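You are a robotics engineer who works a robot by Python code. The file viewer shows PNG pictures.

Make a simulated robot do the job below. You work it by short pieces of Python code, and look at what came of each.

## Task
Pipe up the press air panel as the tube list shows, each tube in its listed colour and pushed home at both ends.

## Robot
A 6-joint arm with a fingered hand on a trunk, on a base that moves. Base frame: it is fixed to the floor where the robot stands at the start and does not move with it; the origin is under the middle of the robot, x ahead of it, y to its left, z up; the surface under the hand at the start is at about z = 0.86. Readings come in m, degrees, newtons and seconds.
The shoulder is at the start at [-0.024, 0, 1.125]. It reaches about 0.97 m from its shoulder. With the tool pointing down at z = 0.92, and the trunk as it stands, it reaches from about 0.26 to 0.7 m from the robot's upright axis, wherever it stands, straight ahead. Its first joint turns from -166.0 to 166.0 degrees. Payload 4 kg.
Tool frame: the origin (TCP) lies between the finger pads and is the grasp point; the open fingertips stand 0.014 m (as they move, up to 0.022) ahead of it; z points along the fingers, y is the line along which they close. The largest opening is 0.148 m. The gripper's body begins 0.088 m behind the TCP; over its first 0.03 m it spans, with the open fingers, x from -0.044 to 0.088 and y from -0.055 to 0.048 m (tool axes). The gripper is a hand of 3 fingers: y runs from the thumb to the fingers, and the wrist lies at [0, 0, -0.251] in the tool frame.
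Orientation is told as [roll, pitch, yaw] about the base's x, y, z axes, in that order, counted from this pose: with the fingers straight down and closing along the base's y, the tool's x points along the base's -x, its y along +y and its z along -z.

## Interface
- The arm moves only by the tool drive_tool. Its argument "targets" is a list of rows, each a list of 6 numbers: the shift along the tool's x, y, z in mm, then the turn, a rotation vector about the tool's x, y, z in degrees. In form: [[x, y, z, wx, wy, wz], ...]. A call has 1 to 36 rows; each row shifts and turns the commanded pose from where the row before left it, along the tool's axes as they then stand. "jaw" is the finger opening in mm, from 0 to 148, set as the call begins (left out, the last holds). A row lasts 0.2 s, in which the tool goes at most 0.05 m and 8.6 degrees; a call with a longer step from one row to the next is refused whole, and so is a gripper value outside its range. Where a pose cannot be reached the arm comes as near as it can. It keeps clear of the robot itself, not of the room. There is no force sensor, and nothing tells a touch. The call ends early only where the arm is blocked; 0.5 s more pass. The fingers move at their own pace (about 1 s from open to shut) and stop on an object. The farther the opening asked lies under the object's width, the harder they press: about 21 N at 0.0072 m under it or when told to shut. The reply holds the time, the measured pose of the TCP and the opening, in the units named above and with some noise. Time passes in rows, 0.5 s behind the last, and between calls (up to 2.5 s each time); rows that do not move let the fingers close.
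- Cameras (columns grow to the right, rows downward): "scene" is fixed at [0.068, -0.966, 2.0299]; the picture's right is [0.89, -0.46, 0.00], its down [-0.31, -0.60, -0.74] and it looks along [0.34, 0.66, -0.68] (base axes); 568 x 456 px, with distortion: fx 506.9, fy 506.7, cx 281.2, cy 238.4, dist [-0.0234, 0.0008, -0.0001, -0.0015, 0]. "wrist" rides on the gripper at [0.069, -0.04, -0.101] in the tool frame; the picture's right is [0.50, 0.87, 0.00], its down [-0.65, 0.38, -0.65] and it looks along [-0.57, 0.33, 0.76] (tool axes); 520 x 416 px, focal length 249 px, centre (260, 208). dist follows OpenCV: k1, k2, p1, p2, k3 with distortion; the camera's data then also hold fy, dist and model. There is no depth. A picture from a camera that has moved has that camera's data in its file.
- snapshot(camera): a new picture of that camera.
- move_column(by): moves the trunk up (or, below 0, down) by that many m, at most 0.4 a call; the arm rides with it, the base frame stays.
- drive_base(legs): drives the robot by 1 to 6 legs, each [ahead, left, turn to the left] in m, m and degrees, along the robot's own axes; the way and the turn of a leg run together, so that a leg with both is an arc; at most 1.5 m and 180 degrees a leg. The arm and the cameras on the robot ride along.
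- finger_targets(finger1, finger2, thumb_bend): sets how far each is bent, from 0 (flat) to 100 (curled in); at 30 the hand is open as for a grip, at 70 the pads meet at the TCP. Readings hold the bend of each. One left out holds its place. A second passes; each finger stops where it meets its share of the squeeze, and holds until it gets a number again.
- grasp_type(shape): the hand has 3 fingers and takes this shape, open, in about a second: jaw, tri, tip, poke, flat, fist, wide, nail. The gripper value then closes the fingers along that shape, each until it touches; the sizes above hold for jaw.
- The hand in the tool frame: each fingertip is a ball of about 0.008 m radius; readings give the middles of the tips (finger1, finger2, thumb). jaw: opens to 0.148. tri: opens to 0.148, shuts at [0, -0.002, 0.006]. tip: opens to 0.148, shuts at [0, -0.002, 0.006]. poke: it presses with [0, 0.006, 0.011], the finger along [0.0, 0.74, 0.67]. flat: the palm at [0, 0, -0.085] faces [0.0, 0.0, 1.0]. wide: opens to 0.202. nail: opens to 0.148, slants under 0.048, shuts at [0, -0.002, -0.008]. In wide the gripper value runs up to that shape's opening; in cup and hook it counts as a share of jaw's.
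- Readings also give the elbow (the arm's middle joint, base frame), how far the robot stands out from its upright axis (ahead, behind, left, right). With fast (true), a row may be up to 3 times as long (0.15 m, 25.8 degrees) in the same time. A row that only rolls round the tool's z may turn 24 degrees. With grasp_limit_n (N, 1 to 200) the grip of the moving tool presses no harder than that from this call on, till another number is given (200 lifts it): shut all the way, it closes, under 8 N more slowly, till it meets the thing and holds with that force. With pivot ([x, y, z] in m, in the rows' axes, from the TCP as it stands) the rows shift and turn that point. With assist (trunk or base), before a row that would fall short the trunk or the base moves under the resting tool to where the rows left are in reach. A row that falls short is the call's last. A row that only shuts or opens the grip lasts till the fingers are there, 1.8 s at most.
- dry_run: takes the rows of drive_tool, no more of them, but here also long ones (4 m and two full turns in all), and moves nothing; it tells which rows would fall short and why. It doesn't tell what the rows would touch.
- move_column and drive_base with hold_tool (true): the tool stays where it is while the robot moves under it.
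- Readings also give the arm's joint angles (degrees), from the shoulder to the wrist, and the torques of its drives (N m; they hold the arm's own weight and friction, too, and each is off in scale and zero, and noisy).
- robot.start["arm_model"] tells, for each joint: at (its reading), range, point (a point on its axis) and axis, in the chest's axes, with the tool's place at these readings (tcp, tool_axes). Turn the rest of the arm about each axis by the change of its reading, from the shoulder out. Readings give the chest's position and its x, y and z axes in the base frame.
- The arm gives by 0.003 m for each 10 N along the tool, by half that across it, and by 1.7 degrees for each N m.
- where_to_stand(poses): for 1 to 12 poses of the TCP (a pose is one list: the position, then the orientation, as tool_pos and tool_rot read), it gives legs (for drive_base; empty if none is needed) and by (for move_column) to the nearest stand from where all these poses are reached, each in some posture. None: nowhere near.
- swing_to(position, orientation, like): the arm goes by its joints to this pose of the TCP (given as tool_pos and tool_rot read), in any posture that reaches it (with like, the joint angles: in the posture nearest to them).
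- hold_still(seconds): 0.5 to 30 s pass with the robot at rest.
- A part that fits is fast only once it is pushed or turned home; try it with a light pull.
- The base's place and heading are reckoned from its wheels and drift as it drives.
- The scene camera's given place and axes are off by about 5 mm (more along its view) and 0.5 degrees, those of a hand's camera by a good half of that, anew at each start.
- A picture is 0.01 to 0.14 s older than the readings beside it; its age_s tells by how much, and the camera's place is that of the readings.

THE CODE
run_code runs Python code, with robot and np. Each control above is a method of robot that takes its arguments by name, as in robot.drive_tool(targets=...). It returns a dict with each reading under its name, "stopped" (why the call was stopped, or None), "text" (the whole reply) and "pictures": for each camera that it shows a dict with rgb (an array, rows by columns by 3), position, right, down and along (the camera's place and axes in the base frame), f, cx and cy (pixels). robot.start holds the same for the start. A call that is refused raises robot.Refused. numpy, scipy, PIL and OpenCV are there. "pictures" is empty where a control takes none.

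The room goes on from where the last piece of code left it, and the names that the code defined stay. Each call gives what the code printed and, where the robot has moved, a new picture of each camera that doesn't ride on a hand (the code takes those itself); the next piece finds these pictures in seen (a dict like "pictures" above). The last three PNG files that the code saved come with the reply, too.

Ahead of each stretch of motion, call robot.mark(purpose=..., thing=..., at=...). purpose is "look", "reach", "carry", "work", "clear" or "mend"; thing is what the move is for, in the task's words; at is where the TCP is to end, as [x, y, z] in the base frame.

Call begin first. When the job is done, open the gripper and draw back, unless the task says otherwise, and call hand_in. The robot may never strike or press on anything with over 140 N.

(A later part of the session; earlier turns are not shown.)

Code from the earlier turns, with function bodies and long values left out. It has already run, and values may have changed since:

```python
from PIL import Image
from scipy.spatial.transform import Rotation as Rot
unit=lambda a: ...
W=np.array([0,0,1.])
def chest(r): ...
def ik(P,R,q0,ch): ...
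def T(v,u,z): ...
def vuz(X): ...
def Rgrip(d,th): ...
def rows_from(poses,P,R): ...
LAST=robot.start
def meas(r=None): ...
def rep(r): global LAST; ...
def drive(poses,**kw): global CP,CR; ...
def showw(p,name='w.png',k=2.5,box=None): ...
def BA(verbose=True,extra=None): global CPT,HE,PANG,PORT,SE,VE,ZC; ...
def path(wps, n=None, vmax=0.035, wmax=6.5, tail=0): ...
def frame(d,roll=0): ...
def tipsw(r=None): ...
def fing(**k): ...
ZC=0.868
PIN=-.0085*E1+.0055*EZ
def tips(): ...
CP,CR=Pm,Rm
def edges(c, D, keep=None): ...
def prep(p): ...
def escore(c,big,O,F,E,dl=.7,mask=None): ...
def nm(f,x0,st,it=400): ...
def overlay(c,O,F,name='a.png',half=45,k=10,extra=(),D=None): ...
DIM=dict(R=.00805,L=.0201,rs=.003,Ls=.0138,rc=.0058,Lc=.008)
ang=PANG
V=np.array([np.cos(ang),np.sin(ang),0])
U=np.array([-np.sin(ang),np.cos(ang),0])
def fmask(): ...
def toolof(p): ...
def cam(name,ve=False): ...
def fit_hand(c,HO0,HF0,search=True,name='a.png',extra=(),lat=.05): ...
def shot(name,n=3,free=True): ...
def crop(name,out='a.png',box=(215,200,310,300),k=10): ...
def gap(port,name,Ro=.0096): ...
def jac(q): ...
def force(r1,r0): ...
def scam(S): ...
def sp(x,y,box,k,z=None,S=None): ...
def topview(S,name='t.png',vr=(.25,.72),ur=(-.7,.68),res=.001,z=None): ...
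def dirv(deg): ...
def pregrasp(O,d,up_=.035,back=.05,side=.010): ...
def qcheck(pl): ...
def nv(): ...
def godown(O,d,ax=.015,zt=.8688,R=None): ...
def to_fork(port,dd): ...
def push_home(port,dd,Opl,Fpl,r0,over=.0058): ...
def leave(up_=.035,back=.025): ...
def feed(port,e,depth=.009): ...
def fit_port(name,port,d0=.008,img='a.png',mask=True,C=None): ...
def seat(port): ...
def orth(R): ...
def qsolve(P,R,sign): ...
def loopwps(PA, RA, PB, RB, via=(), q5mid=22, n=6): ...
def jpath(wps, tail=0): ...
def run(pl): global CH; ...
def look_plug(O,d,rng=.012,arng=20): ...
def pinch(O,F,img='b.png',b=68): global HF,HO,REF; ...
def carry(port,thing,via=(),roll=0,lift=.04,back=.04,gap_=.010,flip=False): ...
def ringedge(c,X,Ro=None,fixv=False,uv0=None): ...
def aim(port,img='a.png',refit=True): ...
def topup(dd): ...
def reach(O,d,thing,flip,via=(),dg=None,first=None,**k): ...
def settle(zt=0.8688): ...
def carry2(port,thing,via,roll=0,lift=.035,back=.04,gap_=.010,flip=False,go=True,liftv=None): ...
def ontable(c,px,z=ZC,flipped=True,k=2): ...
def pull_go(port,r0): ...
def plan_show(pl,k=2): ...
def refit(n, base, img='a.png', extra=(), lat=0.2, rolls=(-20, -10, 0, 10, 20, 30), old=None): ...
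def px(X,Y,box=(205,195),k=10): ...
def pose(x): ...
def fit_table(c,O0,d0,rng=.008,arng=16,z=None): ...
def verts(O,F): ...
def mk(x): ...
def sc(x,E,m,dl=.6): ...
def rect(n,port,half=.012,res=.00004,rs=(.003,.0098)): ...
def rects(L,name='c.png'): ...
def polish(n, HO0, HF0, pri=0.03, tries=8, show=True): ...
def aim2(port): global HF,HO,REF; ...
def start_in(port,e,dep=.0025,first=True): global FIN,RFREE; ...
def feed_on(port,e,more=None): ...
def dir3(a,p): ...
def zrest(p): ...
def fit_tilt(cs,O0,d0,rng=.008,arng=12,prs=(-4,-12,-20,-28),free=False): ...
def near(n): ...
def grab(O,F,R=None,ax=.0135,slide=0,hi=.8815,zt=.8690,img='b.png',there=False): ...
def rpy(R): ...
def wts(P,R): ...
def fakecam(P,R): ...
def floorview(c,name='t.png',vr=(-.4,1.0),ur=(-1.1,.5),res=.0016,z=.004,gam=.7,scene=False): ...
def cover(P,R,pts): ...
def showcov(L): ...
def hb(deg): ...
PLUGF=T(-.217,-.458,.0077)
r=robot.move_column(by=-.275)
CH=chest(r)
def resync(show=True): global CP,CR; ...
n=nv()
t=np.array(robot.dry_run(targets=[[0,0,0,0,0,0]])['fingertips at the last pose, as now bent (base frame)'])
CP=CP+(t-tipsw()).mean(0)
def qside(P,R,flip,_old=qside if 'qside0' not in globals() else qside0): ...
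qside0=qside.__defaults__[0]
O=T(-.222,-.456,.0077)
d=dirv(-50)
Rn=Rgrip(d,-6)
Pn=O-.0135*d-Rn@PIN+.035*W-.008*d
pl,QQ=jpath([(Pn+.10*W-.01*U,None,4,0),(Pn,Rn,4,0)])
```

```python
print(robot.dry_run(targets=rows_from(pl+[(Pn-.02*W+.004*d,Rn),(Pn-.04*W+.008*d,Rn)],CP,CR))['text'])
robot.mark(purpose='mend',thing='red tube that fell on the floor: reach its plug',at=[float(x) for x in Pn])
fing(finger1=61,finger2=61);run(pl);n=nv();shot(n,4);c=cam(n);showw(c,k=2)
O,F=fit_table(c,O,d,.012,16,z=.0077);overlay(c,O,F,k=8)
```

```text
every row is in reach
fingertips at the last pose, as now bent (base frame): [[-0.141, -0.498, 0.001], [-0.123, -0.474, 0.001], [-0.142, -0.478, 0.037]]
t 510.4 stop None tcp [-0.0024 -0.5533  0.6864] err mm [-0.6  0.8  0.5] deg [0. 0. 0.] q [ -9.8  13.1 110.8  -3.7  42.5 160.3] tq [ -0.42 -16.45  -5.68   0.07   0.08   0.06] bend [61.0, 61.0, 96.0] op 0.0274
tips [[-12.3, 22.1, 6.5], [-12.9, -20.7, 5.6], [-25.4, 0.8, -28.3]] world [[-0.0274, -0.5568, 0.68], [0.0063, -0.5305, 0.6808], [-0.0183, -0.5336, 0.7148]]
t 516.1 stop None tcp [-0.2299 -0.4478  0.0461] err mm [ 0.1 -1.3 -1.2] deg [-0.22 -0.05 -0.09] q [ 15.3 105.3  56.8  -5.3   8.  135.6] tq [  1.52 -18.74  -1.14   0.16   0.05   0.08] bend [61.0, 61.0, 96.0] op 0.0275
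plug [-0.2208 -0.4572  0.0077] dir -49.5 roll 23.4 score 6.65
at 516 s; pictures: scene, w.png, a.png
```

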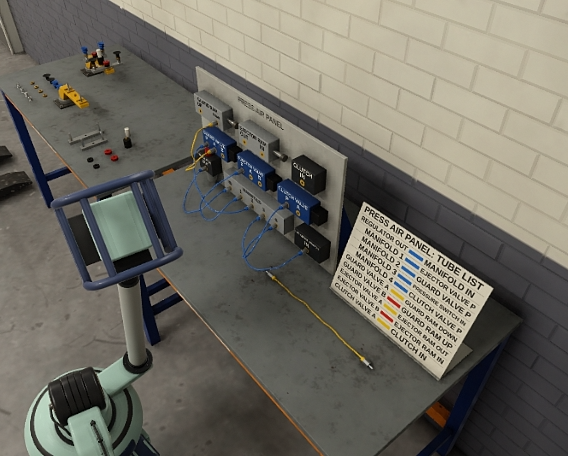

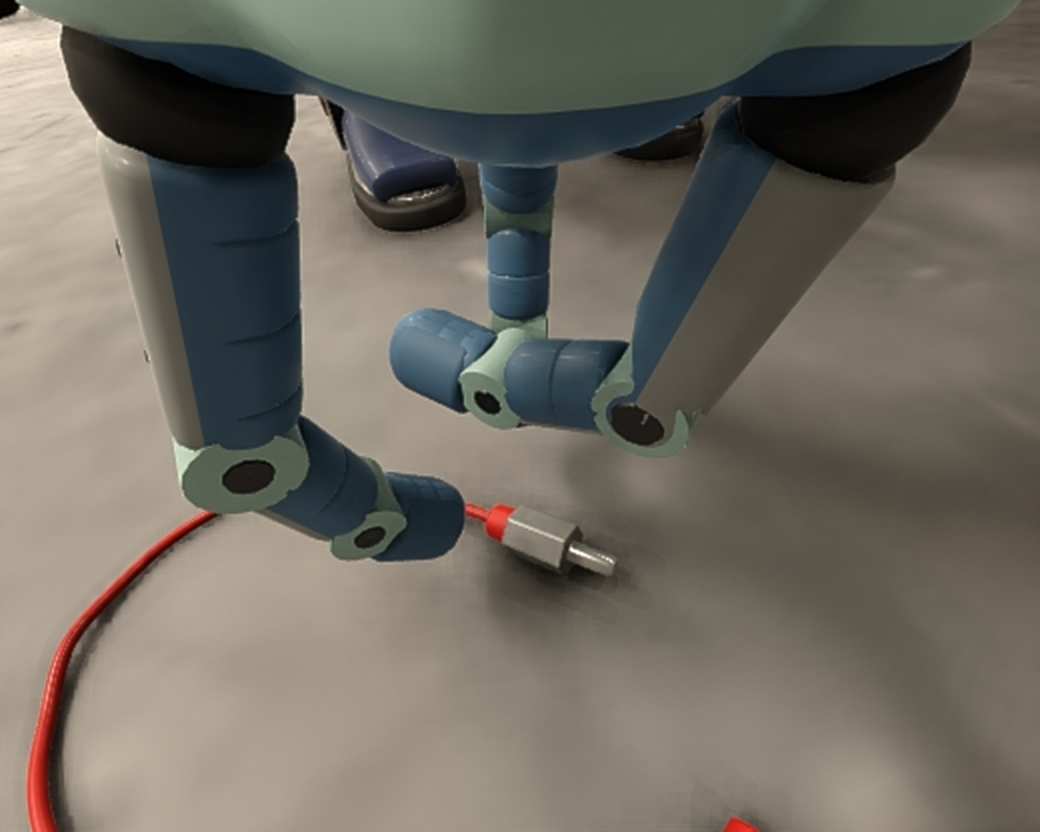

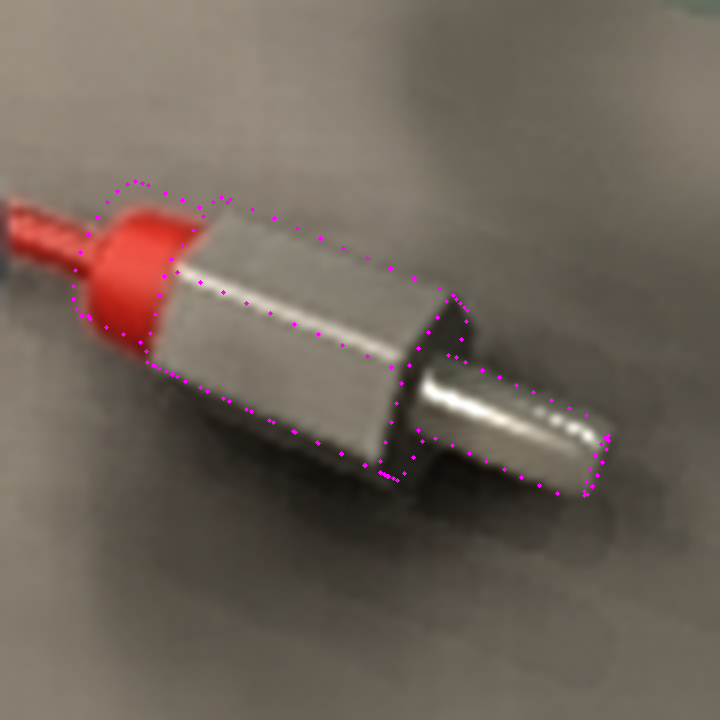

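```python
def fit_free(cs,O0,F0,tries=10,dz=.003):
    cs=cs if isinstance(cs,list) else [cs];bigs=[prep(c) for c in cs];los=unit(O0-cs[-1]['position'])
    def pose(x):
        F=F0@Rot.from_rotvec(x[3:]).as_matrix();return O0-.010*F0[:,0]+x[:3]+.010*F[:,0],F
    def mk(x):
        O,F=pose(x);return [edges((c['position']-O)@F,DIM) for c in cs]
    def sc(x,Es,dl=.6):
        O,F=pose(x);return np.mean([escore(c,b,O,F,E,dl) for c,b,E in zip(cs,bigs,Es)])
    out=[];rs=np.random.RandomState(1)
    for i in range(tries):
        x=rs.randn(6)*([.0003]*3+[.06,.06,.04]);x[:3]+=los*dz*((i%4)-1)
        for it in range(3):Es=mk(x);x,s=nm(lambda y:sc(y,Es,1.2 if it==0 else .6),x,[.0005]*3+[.04,.03,.03],500)
        out.append((s,x))
    out.sort(key=lambda t:-t[0])
    for s,x in out[:5]:
        O,F=pose(x);a=vuz(F[:,0]);print('%.2f'%s,vuz(O),'centre z %.4f'%(O-.01*F[:,0])[2],'dir %.1f pitch %.1f'%(np.degrees(np.arctan2(a[1],a[0])),np.degrees(np.arcsin(a[2]))))
    return pose(out[0][1])
O,F=fit_free(c,O,F);overlay(c,O,F,k=8)
```

```text
6.60 [-0.2201 -0.4556  0.004 ] centre z 0.0035 dir -50.5 pitch 3.1
6.60 [-0.2202 -0.4558  0.0045] centre z 0.0039 dir -50.7 pitch 3.3
6.60 [-0.2201 -0.4556  0.0041] centre z 0.0036 dir -50.6 pitch 3.2
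6.60 [-0.2201 -0.4555  0.0039] centre z 0.0034 dir -50.5 pitch 3.1
6.60 [-0.22   -0.4555  0.0038] centre z 0.0033 dir -50.6 pitch 3.0
at 516 s; pictures: a.png
```

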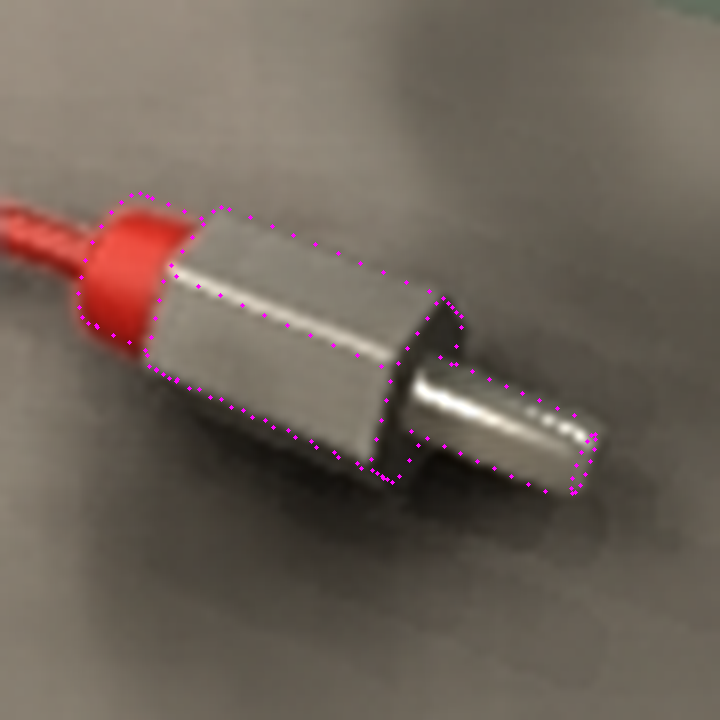

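```python
ims=[]
for p in (8,16):
    a=np.radians(p);Fs=F@Rot.from_rotvec([0,0,0]).as_matrix();ax=unit(np.cross(F[:,0],W));Fs=Rot.from_rotvec(ax*(a-np.arcsin(F[2,0]))).as_matrix()@F
    O2,F2=fit_free(c,O-.01*F[:,0]+.01*Fs[:,0]+.003*unit(c['position']-O),Fs,tries=8);overlay(c,O2,F2,'b.png',k=8);ims.append(np.array(Image.open('b.png')))
Image.fromarray(np.hstack(ims)).save('b.png')
```

```text
6.60 [-0.2201 -0.4557  0.0043] centre z 0.0037 dir -50.7 pitch 3.4
6.60 [-0.2201 -0.4557  0.0042] centre z 0.0037 dir -50.6 pitch 3.2
6.60 [-0.2201 -0.4556  0.0041] centre z 0.0036 dir -50.6 pitch 3.0
6.60 [-0.2201 -0.4556  0.004 ] centre z 0.0034 dir -50.7 pitch 3.4
6.60 [-0.22   -0.4554  0.0037] centre z 0.0032 dir -50.5 pitch 3.1
6.60 [-0.2201 -0.4557  0.0043] centre z 0.0037 dir -50.7 pitch 3.3
6.60 [-0.2201 -0.4556  0.0042] centre z 0.0036 dir -50.6 pitch 3.1
6.60 [-0.2202 -0.4558  0.0045] centre z 0.0039 dir -50.6 pitch 3.1
6.60 [-0.2202 -0.4558  0.0045] centre z 0.0039 dir -50.7 pitch 3.3
6.59 [-0.2202 -0.4561  0.005 ] centre z 0.0043 dir -50.9 pitch 3.5
at 516 s; pictures: b.png
```

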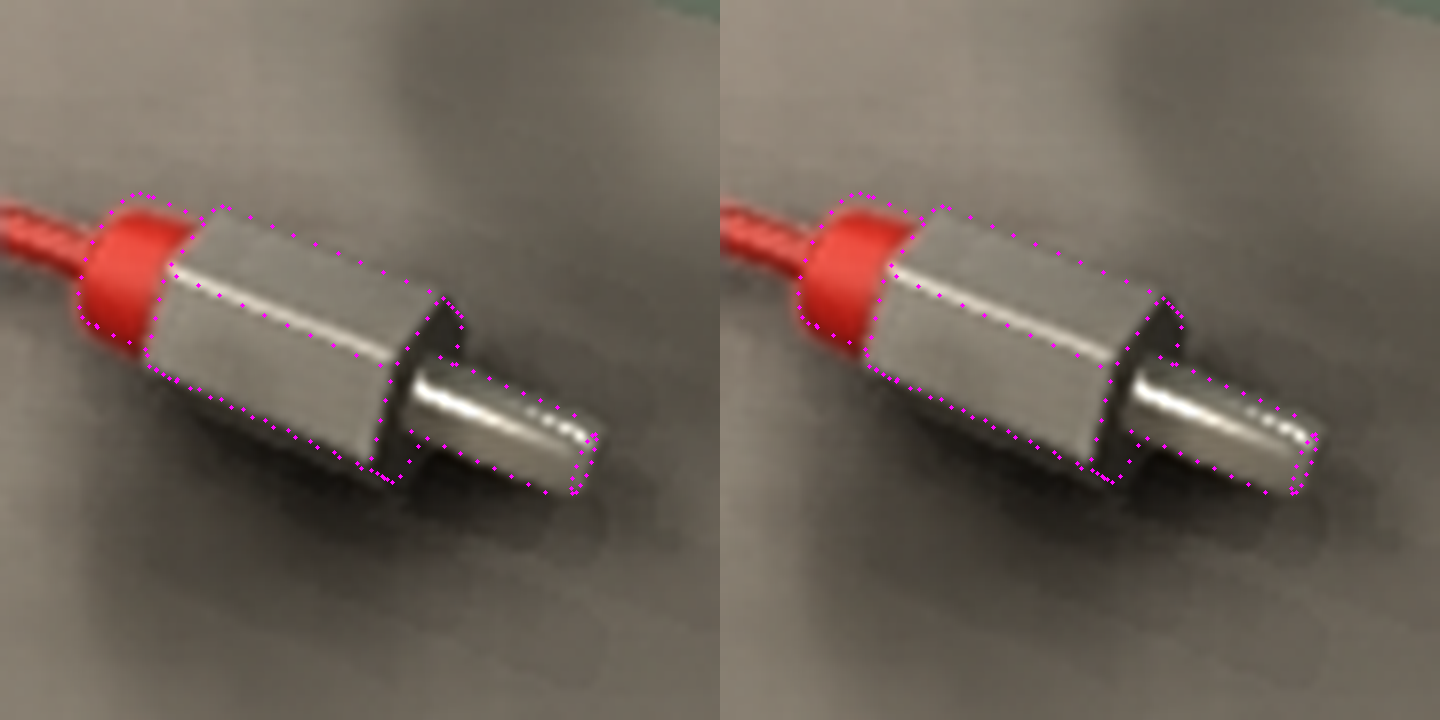

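```python
d=dirv(-50.5);Oa=T(-.2205,-.4566,.0065);Rg=Rgrip(d,-6);Pg=Oa-.0125*d-Rg@PIN;Pg[2]=.0155
r0=drive(path([(Pg+.012*W,Rg,1.5),(Pg+.002*W,Rg,2)]));tips()
n=nv();shot(n,3);c2=cam(n);O,F=fit_free(c2,O,F,tries=6);overlay(c2,O,F,k=8);showw(c2,k=2)
O_,F_=fit_free([c,c2],O,F,tries=6)
print(np.round((tipsw()-O)@frame(d)*1000,1))
```

```text
t 517.5 stop None tcp [-0.2228 -0.4563  0.0171] err mm [-0.1 -2.4 -0.4] deg [-0.31 -0.25 -0.09] q [ 14.1 112.6  43.3  -3.6  14.3 135.5] tq [  1.01 -17.28  -2.08   0.08   0.15   0.16] bend [61.0, 61.0, 96.0] op 0.0274
tips [[-12.3, 22.1, 6.5], [-13.3, -22.0, 5.7], [-25.4, 0.8, -28.3]] world [[-0.2481, -0.4604, 0.0118], [-0.2146, -0.4317, 0.0127], [-0.2378, -0.4394, 0.0477]]
6.80 [-0.221  -0.4589  0.0102] centre z 0.0088 dir -50.5 pitch 7.6
6.72 [-0.2206 -0.4578  0.0087] centre z 0.0073 dir -51.4 pitch 8.0
6.42 [-0.2204 -0.4549  0.0055] centre z 0.0046 dir -49.9 pitch 5.1
6.39 [-0.2206 -0.4553  0.0059] centre z 0.0050 dir -49.1 pitch 5.5
6.38 [-0.2201 -0.4535  0.0037] centre z 0.0028 dir -50.1 pitch 5.2
6.53 [-0.2211 -0.4592  0.0105] centre z 0.0091 dir -51.0 pitch 7.9
6.53 [-0.2212 -0.4593  0.0106] centre z 0.0092 dir -51.1 pitch 8.0
6.53 [-0.2212 -0.4593  0.0106] centre z 0.0092 dir -51.1 pitch 8.1
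6.53 [-0.2211 -0.4592  0.0105] centre z 0.0091 dir -51.0 pitch 7.9
6.53 [-0.2211 -0.4592  0.0104] centre z 0.0091 dir -51.1 pitch 7.9
[[-16.  -21.9   1.7]
 [-16.9  22.2   2.6]
 [-25.6  -0.6  37.6]]
at 517 s; pictures: scene, a.png, w.png
```

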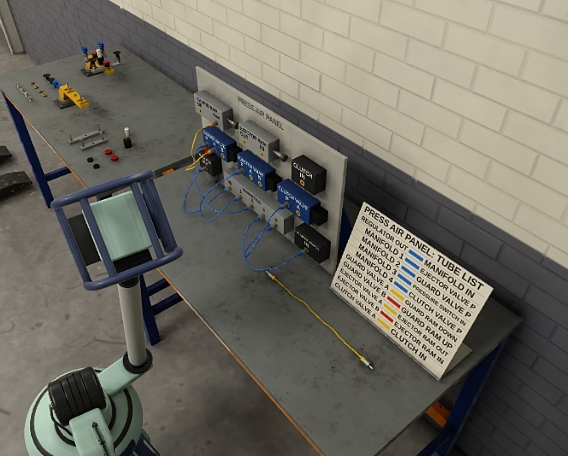

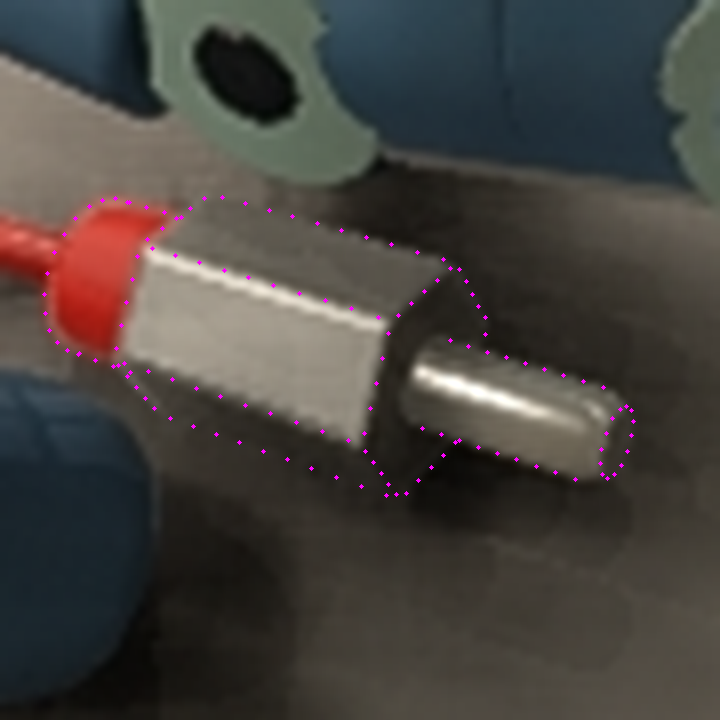

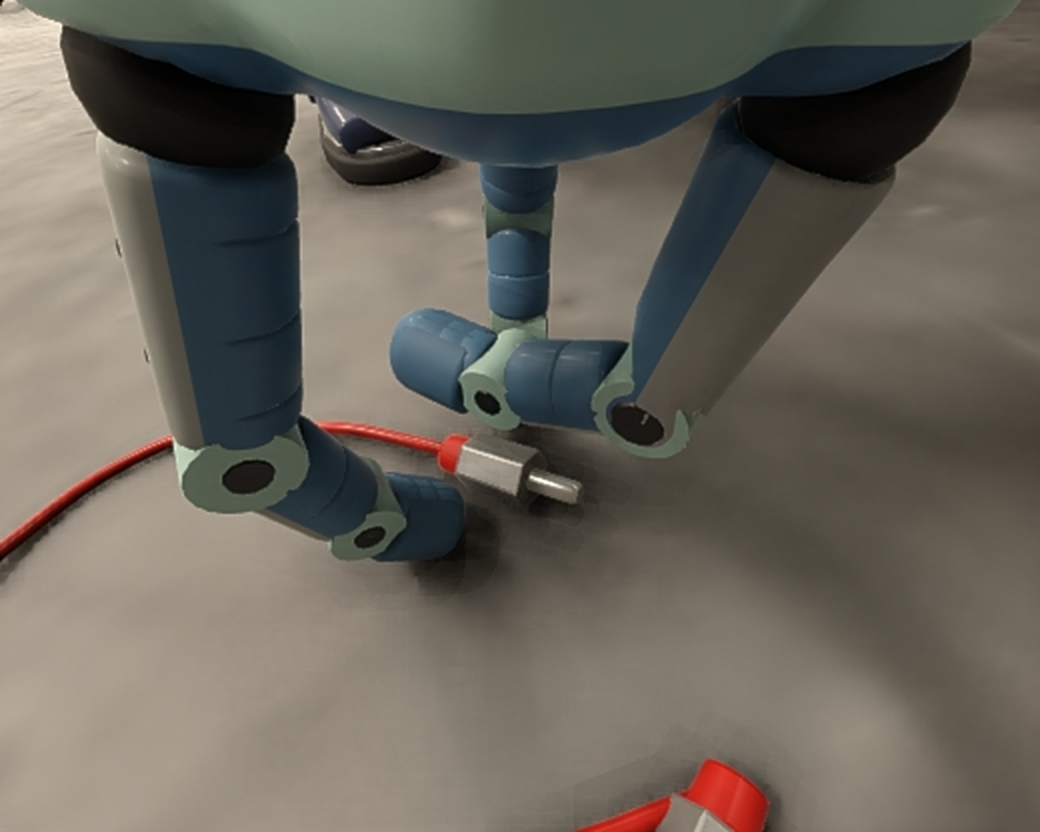

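```python
a=c2['rgb'][::-1,::-1][340:,250:430];b=c['rgb'][::-1,::-1][340:,250:430]
Image.fromarray(np.vstack([a,b]).clip(0,255).astype(np.uint8)).resize((180*7,152*7),Image.BICUBIC).save('a.png')
_=floorview(c2,vr=(-.42,-.12),ur=(-.62,-.3),res=.0003,z=.006)
```

```text
at 517 s; pictures: a.png, t.png
```

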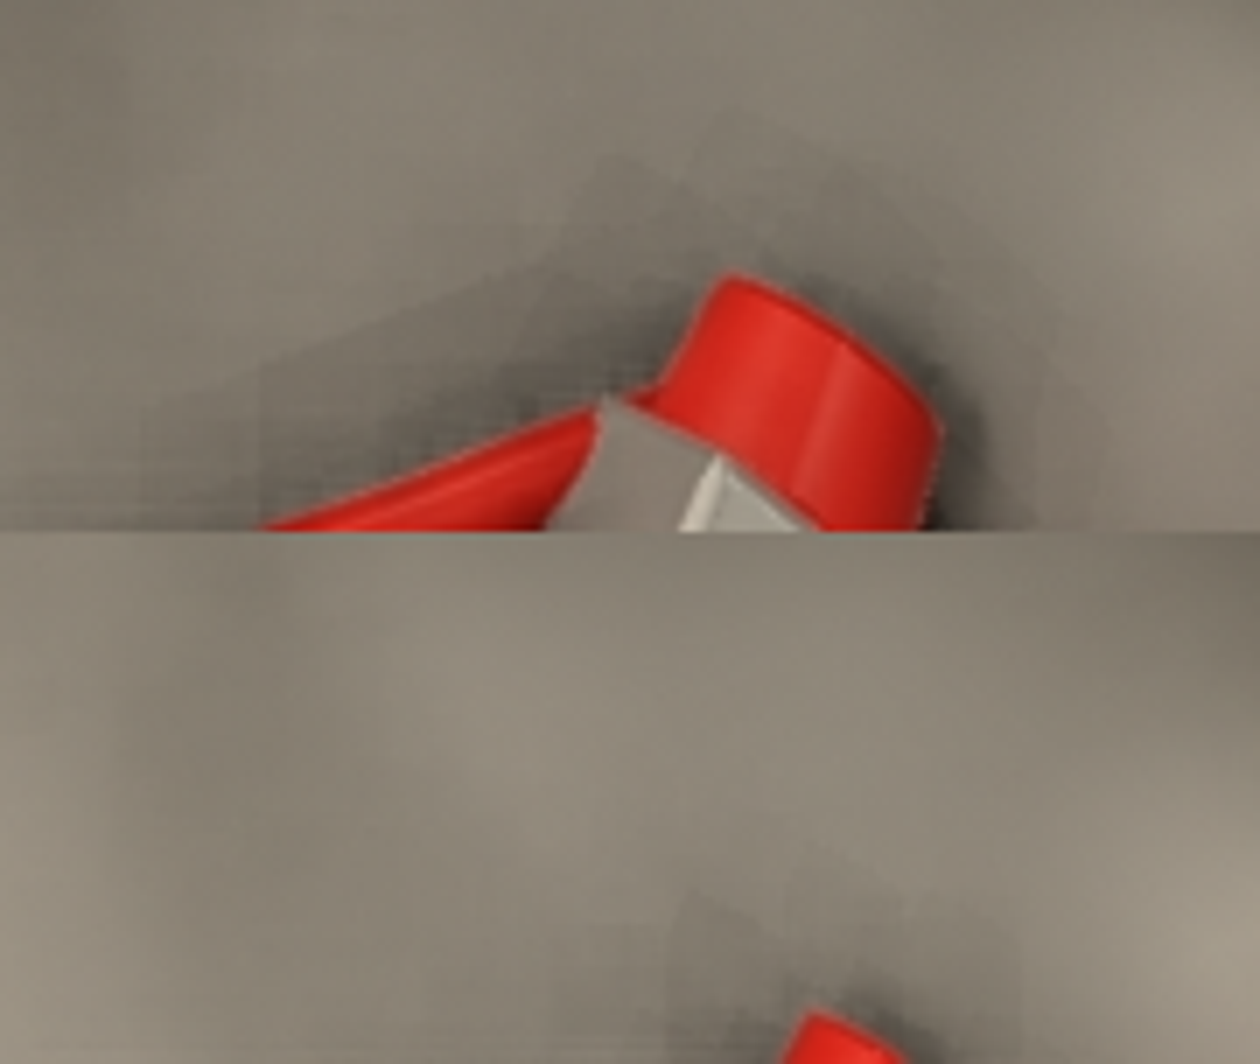

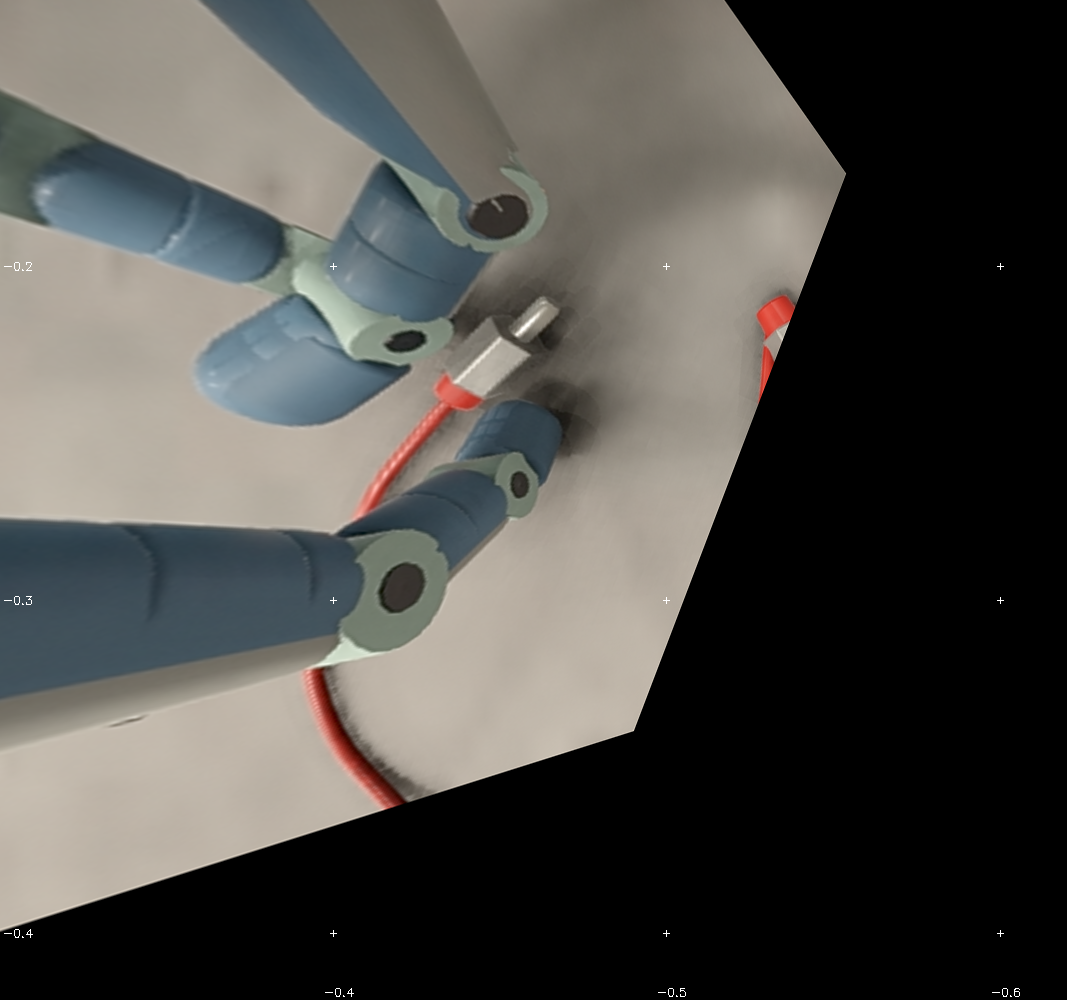

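```python
drive([(CP-.002*W,CR),(CP-.0028*W,CR)]);print('settled',np.round((tipsw()[:2]-O)@frame(d)*1000,1).tolist())
r=fing(finger1=68,finger2=68);t=np.array(r['fingertips']);print('tip distance',np.linalg.norm(t[0]-t[1]))
n=nv();shot(n,3);c=cam(n);O,F=fit_free(c,O,F,tries=8,dz=.0015);overlay(c,O,F,k=8);print(np.round((tipsw()[:2]-O)@frame(F[:,0])*1000,1))
```

```text
t 518.1 stop None tcp [-0.2224 -0.4555  0.0141] err mm [ 0.3 -1.6 -0.6] deg [-0.23 -0.19 -0.09] q [ 14.1 113.4  42.   -3.6  14.9 135.5] tq [  1.21 -17.86  -1.97  -0.06  -0.03   0.12] bend [61.0, 61.0, 96.0] op 0.0267
settled [[-16.2, -20.2, -0.9], [-17.2, 23.1, -0.4]]
t 519.1 stop None tcp [-0.2205 -0.4551  0.0172] err mm [ 2.2 -1.2  2.5] deg [ 0.46 -0.4   0.01] q [ 14.1 112.6  42.9  -2.7  15.4 134.6] tq [  1.57 -17.13  -5.09   0.16  -1.95   0.11] bend [64.0, 62.0, 95.0] op 0.0264
tips [[-9.0, 15.8, 7.6], [-10.7, -17.9, 9.6], [-25.4, 0.8, -28.3]] world [[-0.2389, -0.4576, 0.0104], [-0.2141, -0.4347, 0.009], [-0.2356, -0.4386, 0.048]]
tip distance 0.03380207094247333
7.01 [-0.219  -0.4556  0.0083] centre z 0.0071 dir -47.8 pitch 6.9
7.01 [-0.219  -0.4556  0.0083] centre z 0.0071 dir -47.8 pitch 6.8
7.00 [-0.2189 -0.4554  0.0081] centre z 0.0069 dir -47.8 pitch 6.9
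6.99 [-0.2189 -0.4553  0.0079] centre z 0.0068 dir -47.5 pitch 6.4
6.99 [-0.2189 -0.4552  0.0079] centre z 0.0067 dir -47.6 pitch 6.6
[[-11.5 -16.1   3.5]
 [-12.   17.7   2.1]]
at 519 s; pictures: scene, a.png
```

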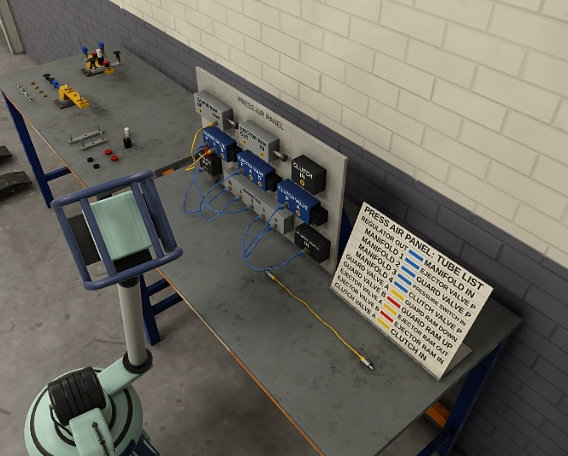

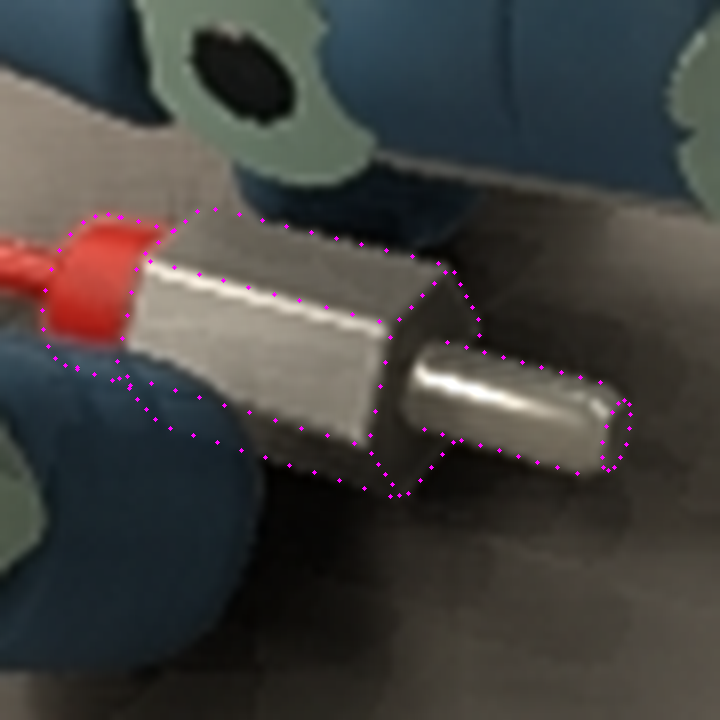

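```python
drive([(CP+.0018*W,CR),(CP+.0026*W,CR)]);tips()
r=fing(finger1=68,finger2=68);t=np.array(r['fingertips']);print('tip distance',np.linalg.norm(t[0]-t[1]))
n=nv();shot(n,3,free=False);c=cam(n);O,F=fit_free(c,O,F,tries=8,dz=.0015);overlay(c,O,F,k=8);print(np.round((tipsw()[:2]-O)@frame(F[:,0])*1000,1))
```

```text
t 520.0 stop None tcp [-0.2217 -0.4562  0.0186] err mm [ 1.  -2.3  1.3] deg [-0.09 -0.2  -0.09] q [ 14.1 112.5  43.4  -3.4  14.5 135.3] tq [  1.29 -17.51  -2.76  -0.02  -0.54   0.16] bend [64.0, 65.0, 94.0] op 0.027
tips [[-8.0, 16.1, 7.3], [-6.9, -13.8, 8.8], [-25.4, 0.8, -28.3]] world [[-0.2396, -0.4597, 0.0121], [-0.2159, -0.4414, 0.0106], [-0.2366, -0.4394, 0.0493]]
t 521.4 stop None tcp [-0.2215 -0.4564  0.017 ] err mm [ 1.2 -2.5 -0.3] deg [-0.22 -0.05  0.01] q [ 14.1 112.6  43.3  -3.6  14.3 135.5] tq [  1.26 -17.85  -1.92   0.09   0.17   0.07] bend [68.0, 63.0, 94.0] op 0.0243
tips [[-7.1, 11.0, 5.0], [-11.6, -15.4, 8.7], [-25.4, 0.8, -28.3]] world [[-0.2348, -0.4576, 0.0128], [-0.2176, -0.437, 0.0095], [-0.2364, -0.4396, 0.0477]]
tip distance 0.027035162289137455
6.08 [-0.2169 -0.4531  0.0085] centre z 0.0084 dir -33.9 pitch 0.6
5.78 [-0.2181 -0.4526  0.0089] centre z 0.0068 dir -45.0 pitch 12.3
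4.08 [-0.2191 -0.4557  0.0089] centre z 0.0092 dir -55.7 pitch -1.4
4.05 [-0.2191 -0.4565  0.0097] centre z 0.0092 dir -57.9 pitch 3.2
3.99 [-0.2192 -0.4559  0.0102] centre z 0.0089 dir -47.4 pitch 7.5
[[-12.4 -13.7   4.4]
 [ -9.5  13.    1.1]]
at 521 s; pictures: scene, a.png
```

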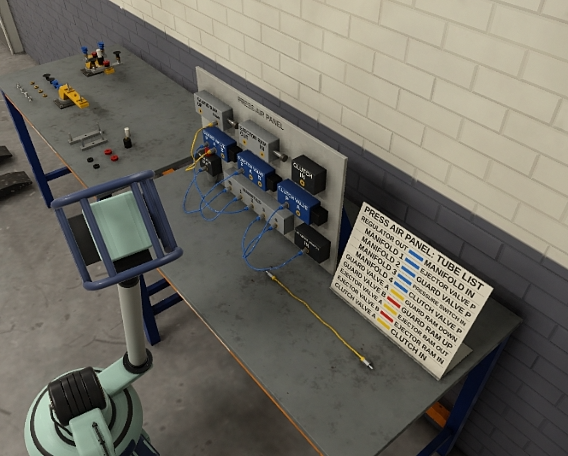

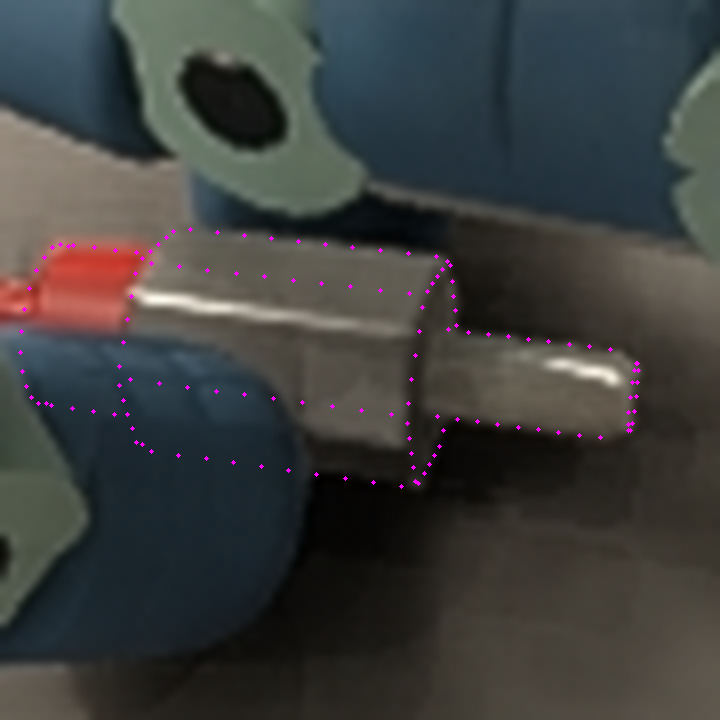

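```python
robot.mark(purpose='mend',thing='red tube: lift it off the floor',at=[float(x) for x in CP+.3*W])
drive([(CP+k*W,CR) for k in(.002,.006,.013,.02)]);tips()
n=nv();shot(n,1);c=cam(n);n2=nv();robot.hold_still(seconds=1.5);rep(robot.hold_still(seconds=.5));shot(n2,1);c2=cam(n2);tips()
O,F=fit_free(c,O+.02*W,F,tries=8,dz=.0015);overlay(c,O,F,'b.png',k=8);print(np.round((tipsw(c['r'])[:2]-O)@frame(F[:,0])*1000,1))
O,F=fit_free(c2,O,F,tries=4,dz=.001);overlay(c2,O,F,k=8);print(np.round((tipsw()[:2]-O)@frame(F[:,0])*1000,1))
```

```text
t 522.7 stop None tcp [-0.2215 -0.4557  0.0364] err mm [ 1.2 -1.8 -0.9] deg [-0.22 -0.05  0.01] q [ 14.2 107.5  52.2  -4.9  10.4 136.7] tq [  1.84 -17.62  -1.72   0.12   0.21   0.05] bend [67.0, 63.0, 95.0] op 0.0242
tips [[-7.1, 11.0, 5.0], [-11.6, -15.4, 8.7], [-25.4, 0.8, -28.3]] world [[-0.2348, -0.4569, 0.0322], [-0.2175, -0.4363, 0.0289], [-0.2363, -0.4389, 0.0671]]
t 524.7 stop None tcp [-0.2218 -0.4556  0.0361] err mm [ 0.9 -1.6 -1.2] deg [-0.22 -0.05  0.01] q [ 14.2 107.6  52.1  -4.8  10.5 136.6] tq [  1.42 -17.97  -1.72   0.07   0.11   0.12] bend [67.0, 63.0, 95.0] op 0.0242
tips [[-7.1, 11.0, 5.0], [-11.6, -15.4, 8.7], [-25.4, 0.8, -28.3]] world [[-0.2351, -0.4567, 0.0319], [-0.2178, -0.4362, 0.0286], [-0.2366, -0.4387, 0.0668]]
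5.44 [-0.2167 -0.4498  0.0245] centre z 0.0243 dir -37.8 pitch 1.1
5.43 [-0.2169 -0.4504  0.0252] centre z 0.0251 dir -37.6 pitch 1.0
5.38 [-0.2171 -0.4509  0.0259] centre z 0.0257 dir -37.0 pitch 1.1
5.36 [-0.2171 -0.4512  0.0264] centre z 0.0262 dir -37.2 pitch 1.3
4.82 [-0.2169 -0.4503  0.0252] centre z 0.0252 dir -37.1 pitch 0.1
[[ -9.8 -16.7   7.9]
 [ -8.8  10.1   4.6]]
5.39 [-0.2169 -0.4496  0.0242] centre z 0.0240 dir -38.1 pitch 0.8
5.38 [-0.2169 -0.4497  0.0243] centre z 0.0241 dir -38.2 pitch 1.0
5.38 [-0.217  -0.4499  0.0246] centre z 0.0244 dir -38.3 pitch 1.2
5.24 [-0.2167 -0.449   0.0234] centre z 0.0234 dir -38.2 pitch 0.1
[[ -9.8 -16.8   7.8]
 [ -8.9  10.    4.5]]
at 525 s; pictures: scene, b.png, a.png
```

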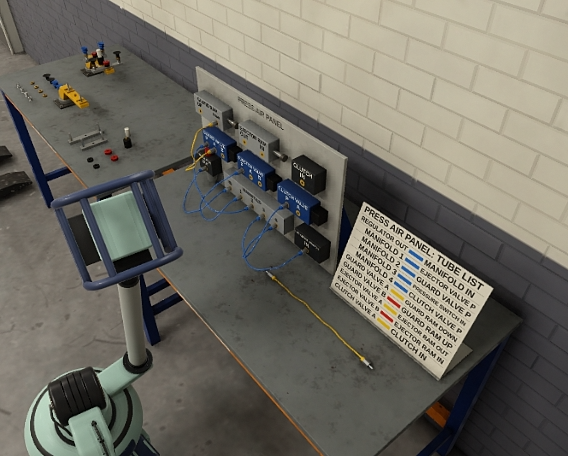

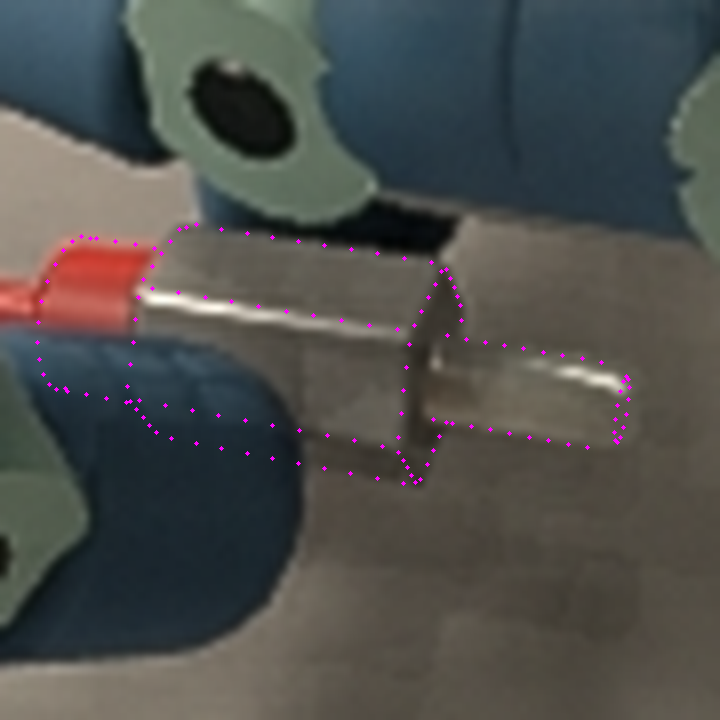

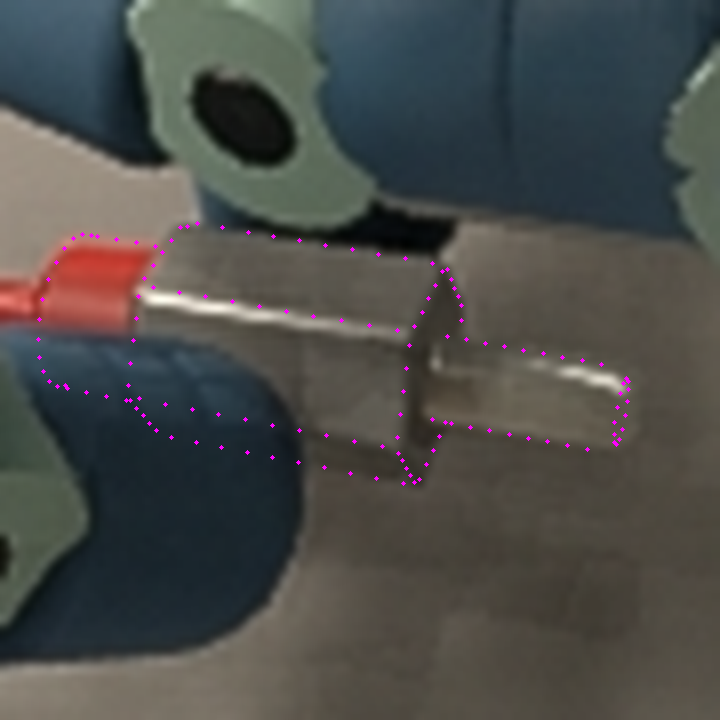

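```python
def qside(P,R,flip):
    if CH[0][2]<1.0: return ik(P,R,[16,60,0,80,0,50,140],CH)[0] if P[2]>.3 else ik(P,R,[16,108,0,50,-5,12,135],CH)[0]
    return qside0(P,R,flip)
Pu=T(-.25,-.58,1.07);Ru=Rgrip(dirv(-48),-4);print(np.round(qside(Pu,Ru,0)))
pl,QQ=jpath([(CP+.14*W-.025*U,None,3,0),(T(-.25,-.57,.5),None,3,0),(Pu,Ru,4,0)]);plan_show(pl,4);print(np.round(QQ[::4]))
t=robot.dry_run(targets=rows_from(pl[:36],CP,CR))['text'];print(t)
```

```text
[ 25.  11.   0.  48.   3. 110. 119.]
rows 36 q min [ 14.  11.  48.  -6.  12. 119.] max [ 25. 104.  86.   3. 110. 137.] end [ 25.  11.  48.   3. 110. 119.] pitch [83. 78. 73. 70. 68. 68. 67. 68. 71. 75. 79. 84.]
[-0.223 -0.457  0.053] wrist [-0.207 -0.484  0.302] cam [-0.244 -0.542  0.147] dir -49 pitch -57
[-0.223 -0.472  0.136] wrist [-0.209 -0.529  0.38 ] cam [-0.245 -0.568  0.218] dir -39 pitch -62
[-0.228 -0.498  0.245] wrist [-0.217 -0.58   0.482] cam [-0.251 -0.602  0.317] dir -29 pitch -64
[-0.239 -0.534  0.372] wrist [-0.231 -0.628  0.604] cam [-0.264 -0.641  0.438] dir -23 pitch -65
[-0.25  -0.569  0.51 ] wrist [-0.245 -0.665  0.741] cam [-0.276 -0.677  0.575] dir -23 pitch -65
[-0.25  -0.573  0.654] wrist [-0.251 -0.669  0.886] cam [-0.278 -0.68   0.719] dir -22 pitch -64
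[-0.25  -0.575  0.793] wrist [-0.253 -0.658  1.03 ] cam [-0.279 -0.679  0.863] dir -27 pitch -62
[-0.25  -0.577  0.916] wrist [-0.25  -0.637  1.16 ] cam [-0.277 -0.674  0.997] dir -35 pitch -59
[-0.25  -0.579  1.016] wrist [-0.244 -0.611  1.265] cam [-0.273 -0.667  1.107] dir -43 pitch -56
[-0.25 -0.58  1.07] wrist [-0.238 -0.593  1.32 ] cam [-0.27  -0.661  1.168] dir -48 pitch -54
[[ 14. 104.  56.  -6.  12. 137.]
 [ 14.  91.  68.  -5.  20. 136.]
 [ 15.  77.  78.  -4.  31. 134.]
 [ 16.  61.  83.  -3.  43. 132.]
 [ 18.  47.  84.  -2.  57. 129.]
 [ 19.  32.  85.  -1.  71. 127.]
 [ 21.  21.  81.   0.  84. 124.]
 [ 23.  13.  71.   1.  96. 122.]
 [ 25.  11.  58.   2. 105. 120.]]
every row is in reach
fingertips at the last pose, as now bent (base frame): [[-0.136, -0.623, 1.065], [-0.125, -0.599, 1.063], [-0.142, -0.605, 1.099]]
at 525 s; pictures: scene
```

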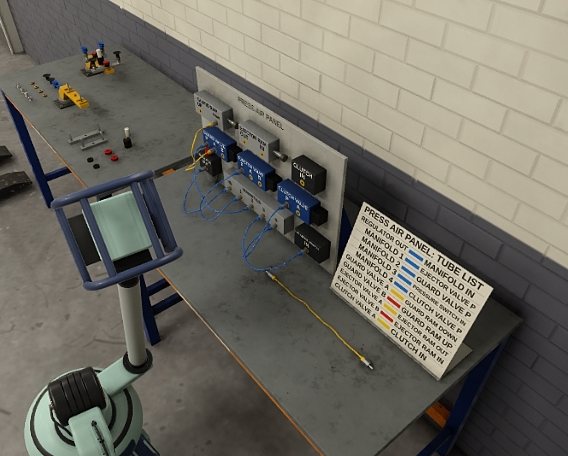

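```python
Pu=T(-.24,-.54,1.07);Ru=Rgrip(dirv(-48),8)
pl,QQ=jpath([(CP+.14*W-.025*U,None,3,0),(T(-.245,-.55,.5),None,3,0),(Pu,Ru,4,0)])
robot.mark(purpose='mend',thing='red tube: lift it from the floor and stand up',at=[float(x) for x in Pu+.275*W])
run(pl);tips()
r=robot.move_column(by=.275);print(r['text']);rep(r);CH=chest(r);CP,CR=meas();tips()
n=nv();shot(n,1,free=False);showw(cam(n),k=2)
```

```text
rows 36 q min [ 14.  -2.  56.  -6.  12. 113.] max [ 34. 104.  95.  16.  99. 137.] end [ 34.  -2.  68.  16.  99. 113.] pitch [83. 79. 74. 71. 69. 70. 70. 72. 76. 79. 82. 83.]
t 532.2 stop None tcp [-0.2402 -0.5384  1.0714] err mm [-0.2  1.6  1.4] deg [-0.13  0.15  0.11] q [ 34.6  -2.2  68.4  15.6  98.9 112.4] tq [  0.43 -12.09  -6.95   0.23   0.08   0.15] bend [67.0, 63.0, 96.0] op 0.0238
tips [[-7.8, 11.0, 5.6], [-12.0, -14.6, 6.7], [-25.4, 0.8, -28.3]] world [[-0.2531, -0.5407, 1.0648], [-0.2368, -0.5205, 1.063], [-0.2603, -0.5173, 1.0959]]
time: 536.2
tool_pos: [-0.1215, -0.5782, 1.3434]
tool_rot: [-8.0, 0.0, 54.1]
opening: 0.0238
shape: fingers
bend: [67.0, 63.0, 96.0]
fingertips: [[0.011, 0.0078, 0.0056], [-0.0146, 0.012, 0.0067], [0.0008, 0.0254, -0.0283]]
joint angles: [28.4, 5.2, 0.0, 66.3, 10.9, 98.2, 117.0]
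joint torques: [1.1, -13.04, -0.97, -7.16, 0.32, 0.07, 0.07]
elbow: [-0.0946, -0.2306, 1.4843]
trunk travel left (down, up): [-0.275, 0.042]
robot x, y, heading: [-0.0894, -0.1362, -72.5]
stands out: [0.498, 0.277, 0.349, 0.26]
chest position: [-0.1047, -0.0858, 1.1292]
chest axes: [[0.2944, -0.9465, -0.1321], [0.9549, 0.297, -0.0001], [0.0393, -0.1261, 0.9912]]
t 536.2 stop None tcp [-0.2399 -0.5399  1.3434] err mm [  0.1   0.1 273.4] deg [-0.   -0.    0.01] q [ 28.4   5.2  66.3  10.9  98.2 117. ] tq [  1.1  -13.04  -7.16   0.32   0.07   0.07] bend [67.0, 63.0, 96.0] op 0.0238
tips [[-7.8, 11.0, 5.6], [-12.0, -14.6, 6.7], [-25.4, 0.8, -28.3]] world [[-0.2528, -0.5421, 1.3368], [-0.2364, -0.522, 1.3351], [-0.26, -0.5188, 1.3679]]
at 536 s; pictures: scene, w.png
```

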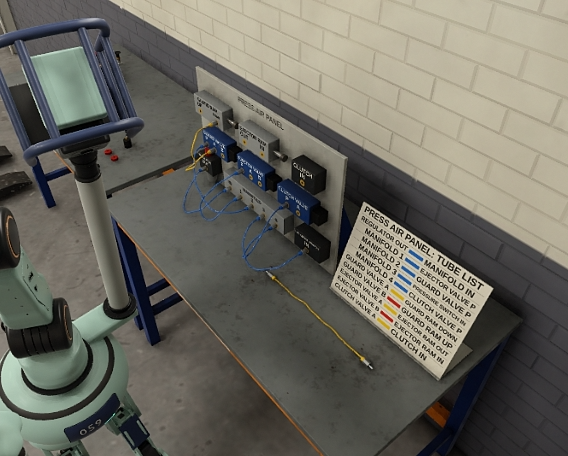

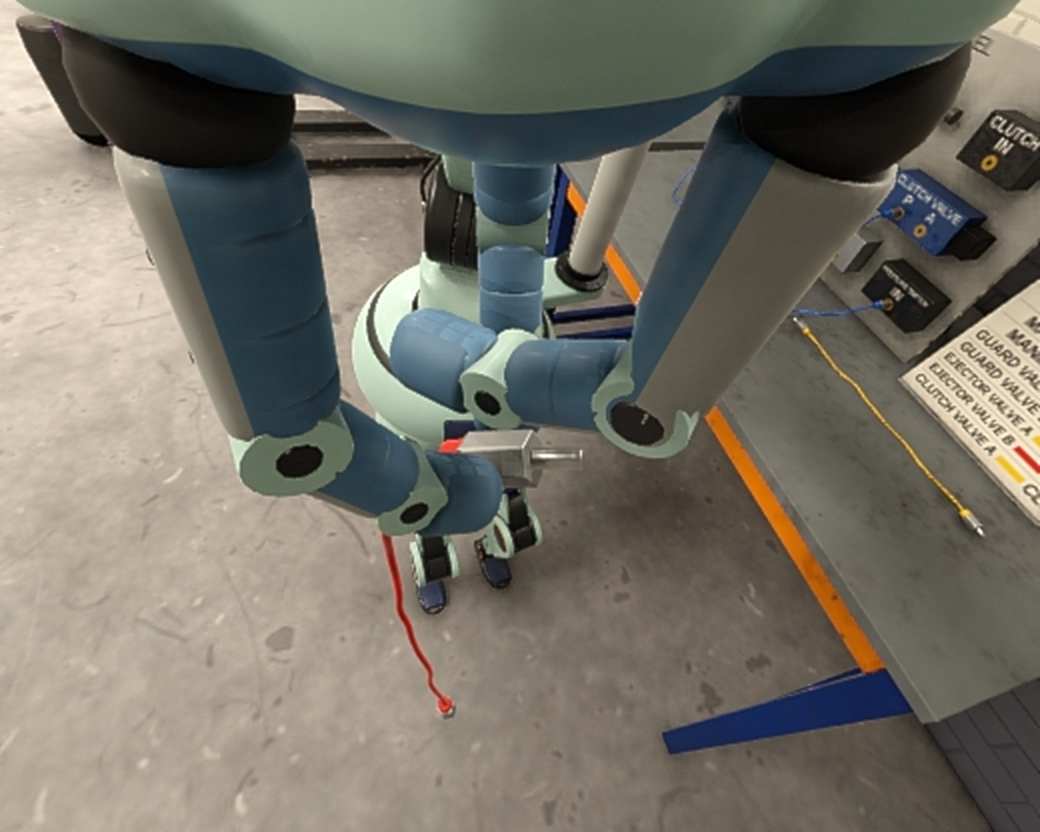

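```python
robot.mark(purpose='mend',thing='red tube: carry it back to the bench',at=[.40,-.165,1.343])
r=robot.drive_base(legs=[[-.0175,.170,72.0]]);print(r['text']);rep(r);CH=chest(r);CP,CR=meas();tips()
n=nv();shot(n,1,free=False);showw(cam(n),k=2)
```

```text
time: 540.5
tool_pos: [0.4025, -0.1656, 1.3438]
tool_rot: [-8.1, 0.1, 127.0]
opening: 0.0237
shape: fingers
bend: [67.0, 63.0, 96.0]
fingertips: [[0.011, 0.0078, 0.0056], [-0.0146, 0.012, 0.0067], [0.0008, 0.0254, -0.0283]]
joint angles: [28.5, 5.3, 0.0, 66.1, 11.0, 98.4, 116.9]
joint torques: [0.58, -13.27, -0.77, -6.97, 0.2, -0.02, 0.13]
elbow: [0.0791, -0.0391, 1.4849]
trunk travel left (down, up): [-0.275, 0.042]
robot x, y, heading: [-0.0082, 0.0012, 0.3]
stands out: [0.497, 0.278, 0.35, 0.26]
chest position: [-0.0621, -0.0031, 1.129]
chest axes: [[0.9913, 0.0032, -0.1319], [-0.0032, 1.0, -0.0001], [0.1319, 0.0006, 0.9913]]
t 540.5 stop None tcp [ 0.3589 -0.2462  1.3438] err mm [598.8 293.7   0.4] deg [-0.13 -0.08 72.9 ] q [ 28.5   5.3  66.1  11.   98.4 116.9] tq [  0.58 -13.27  -6.97   0.2   -0.02   0.13] bend [67.0, 63.0, 96.0] op 0.0237
tips [[-7.8, 11.0, 5.6], [-12.0, -14.6, 6.7], [-25.4, 0.8, -28.3]] world [[0.3572, -0.2592, 1.3372], [0.3428, -0.2376, 1.3355], [0.3328, -0.2592, 1.3682]]
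at 541 s; pictures: scene, w.png
```

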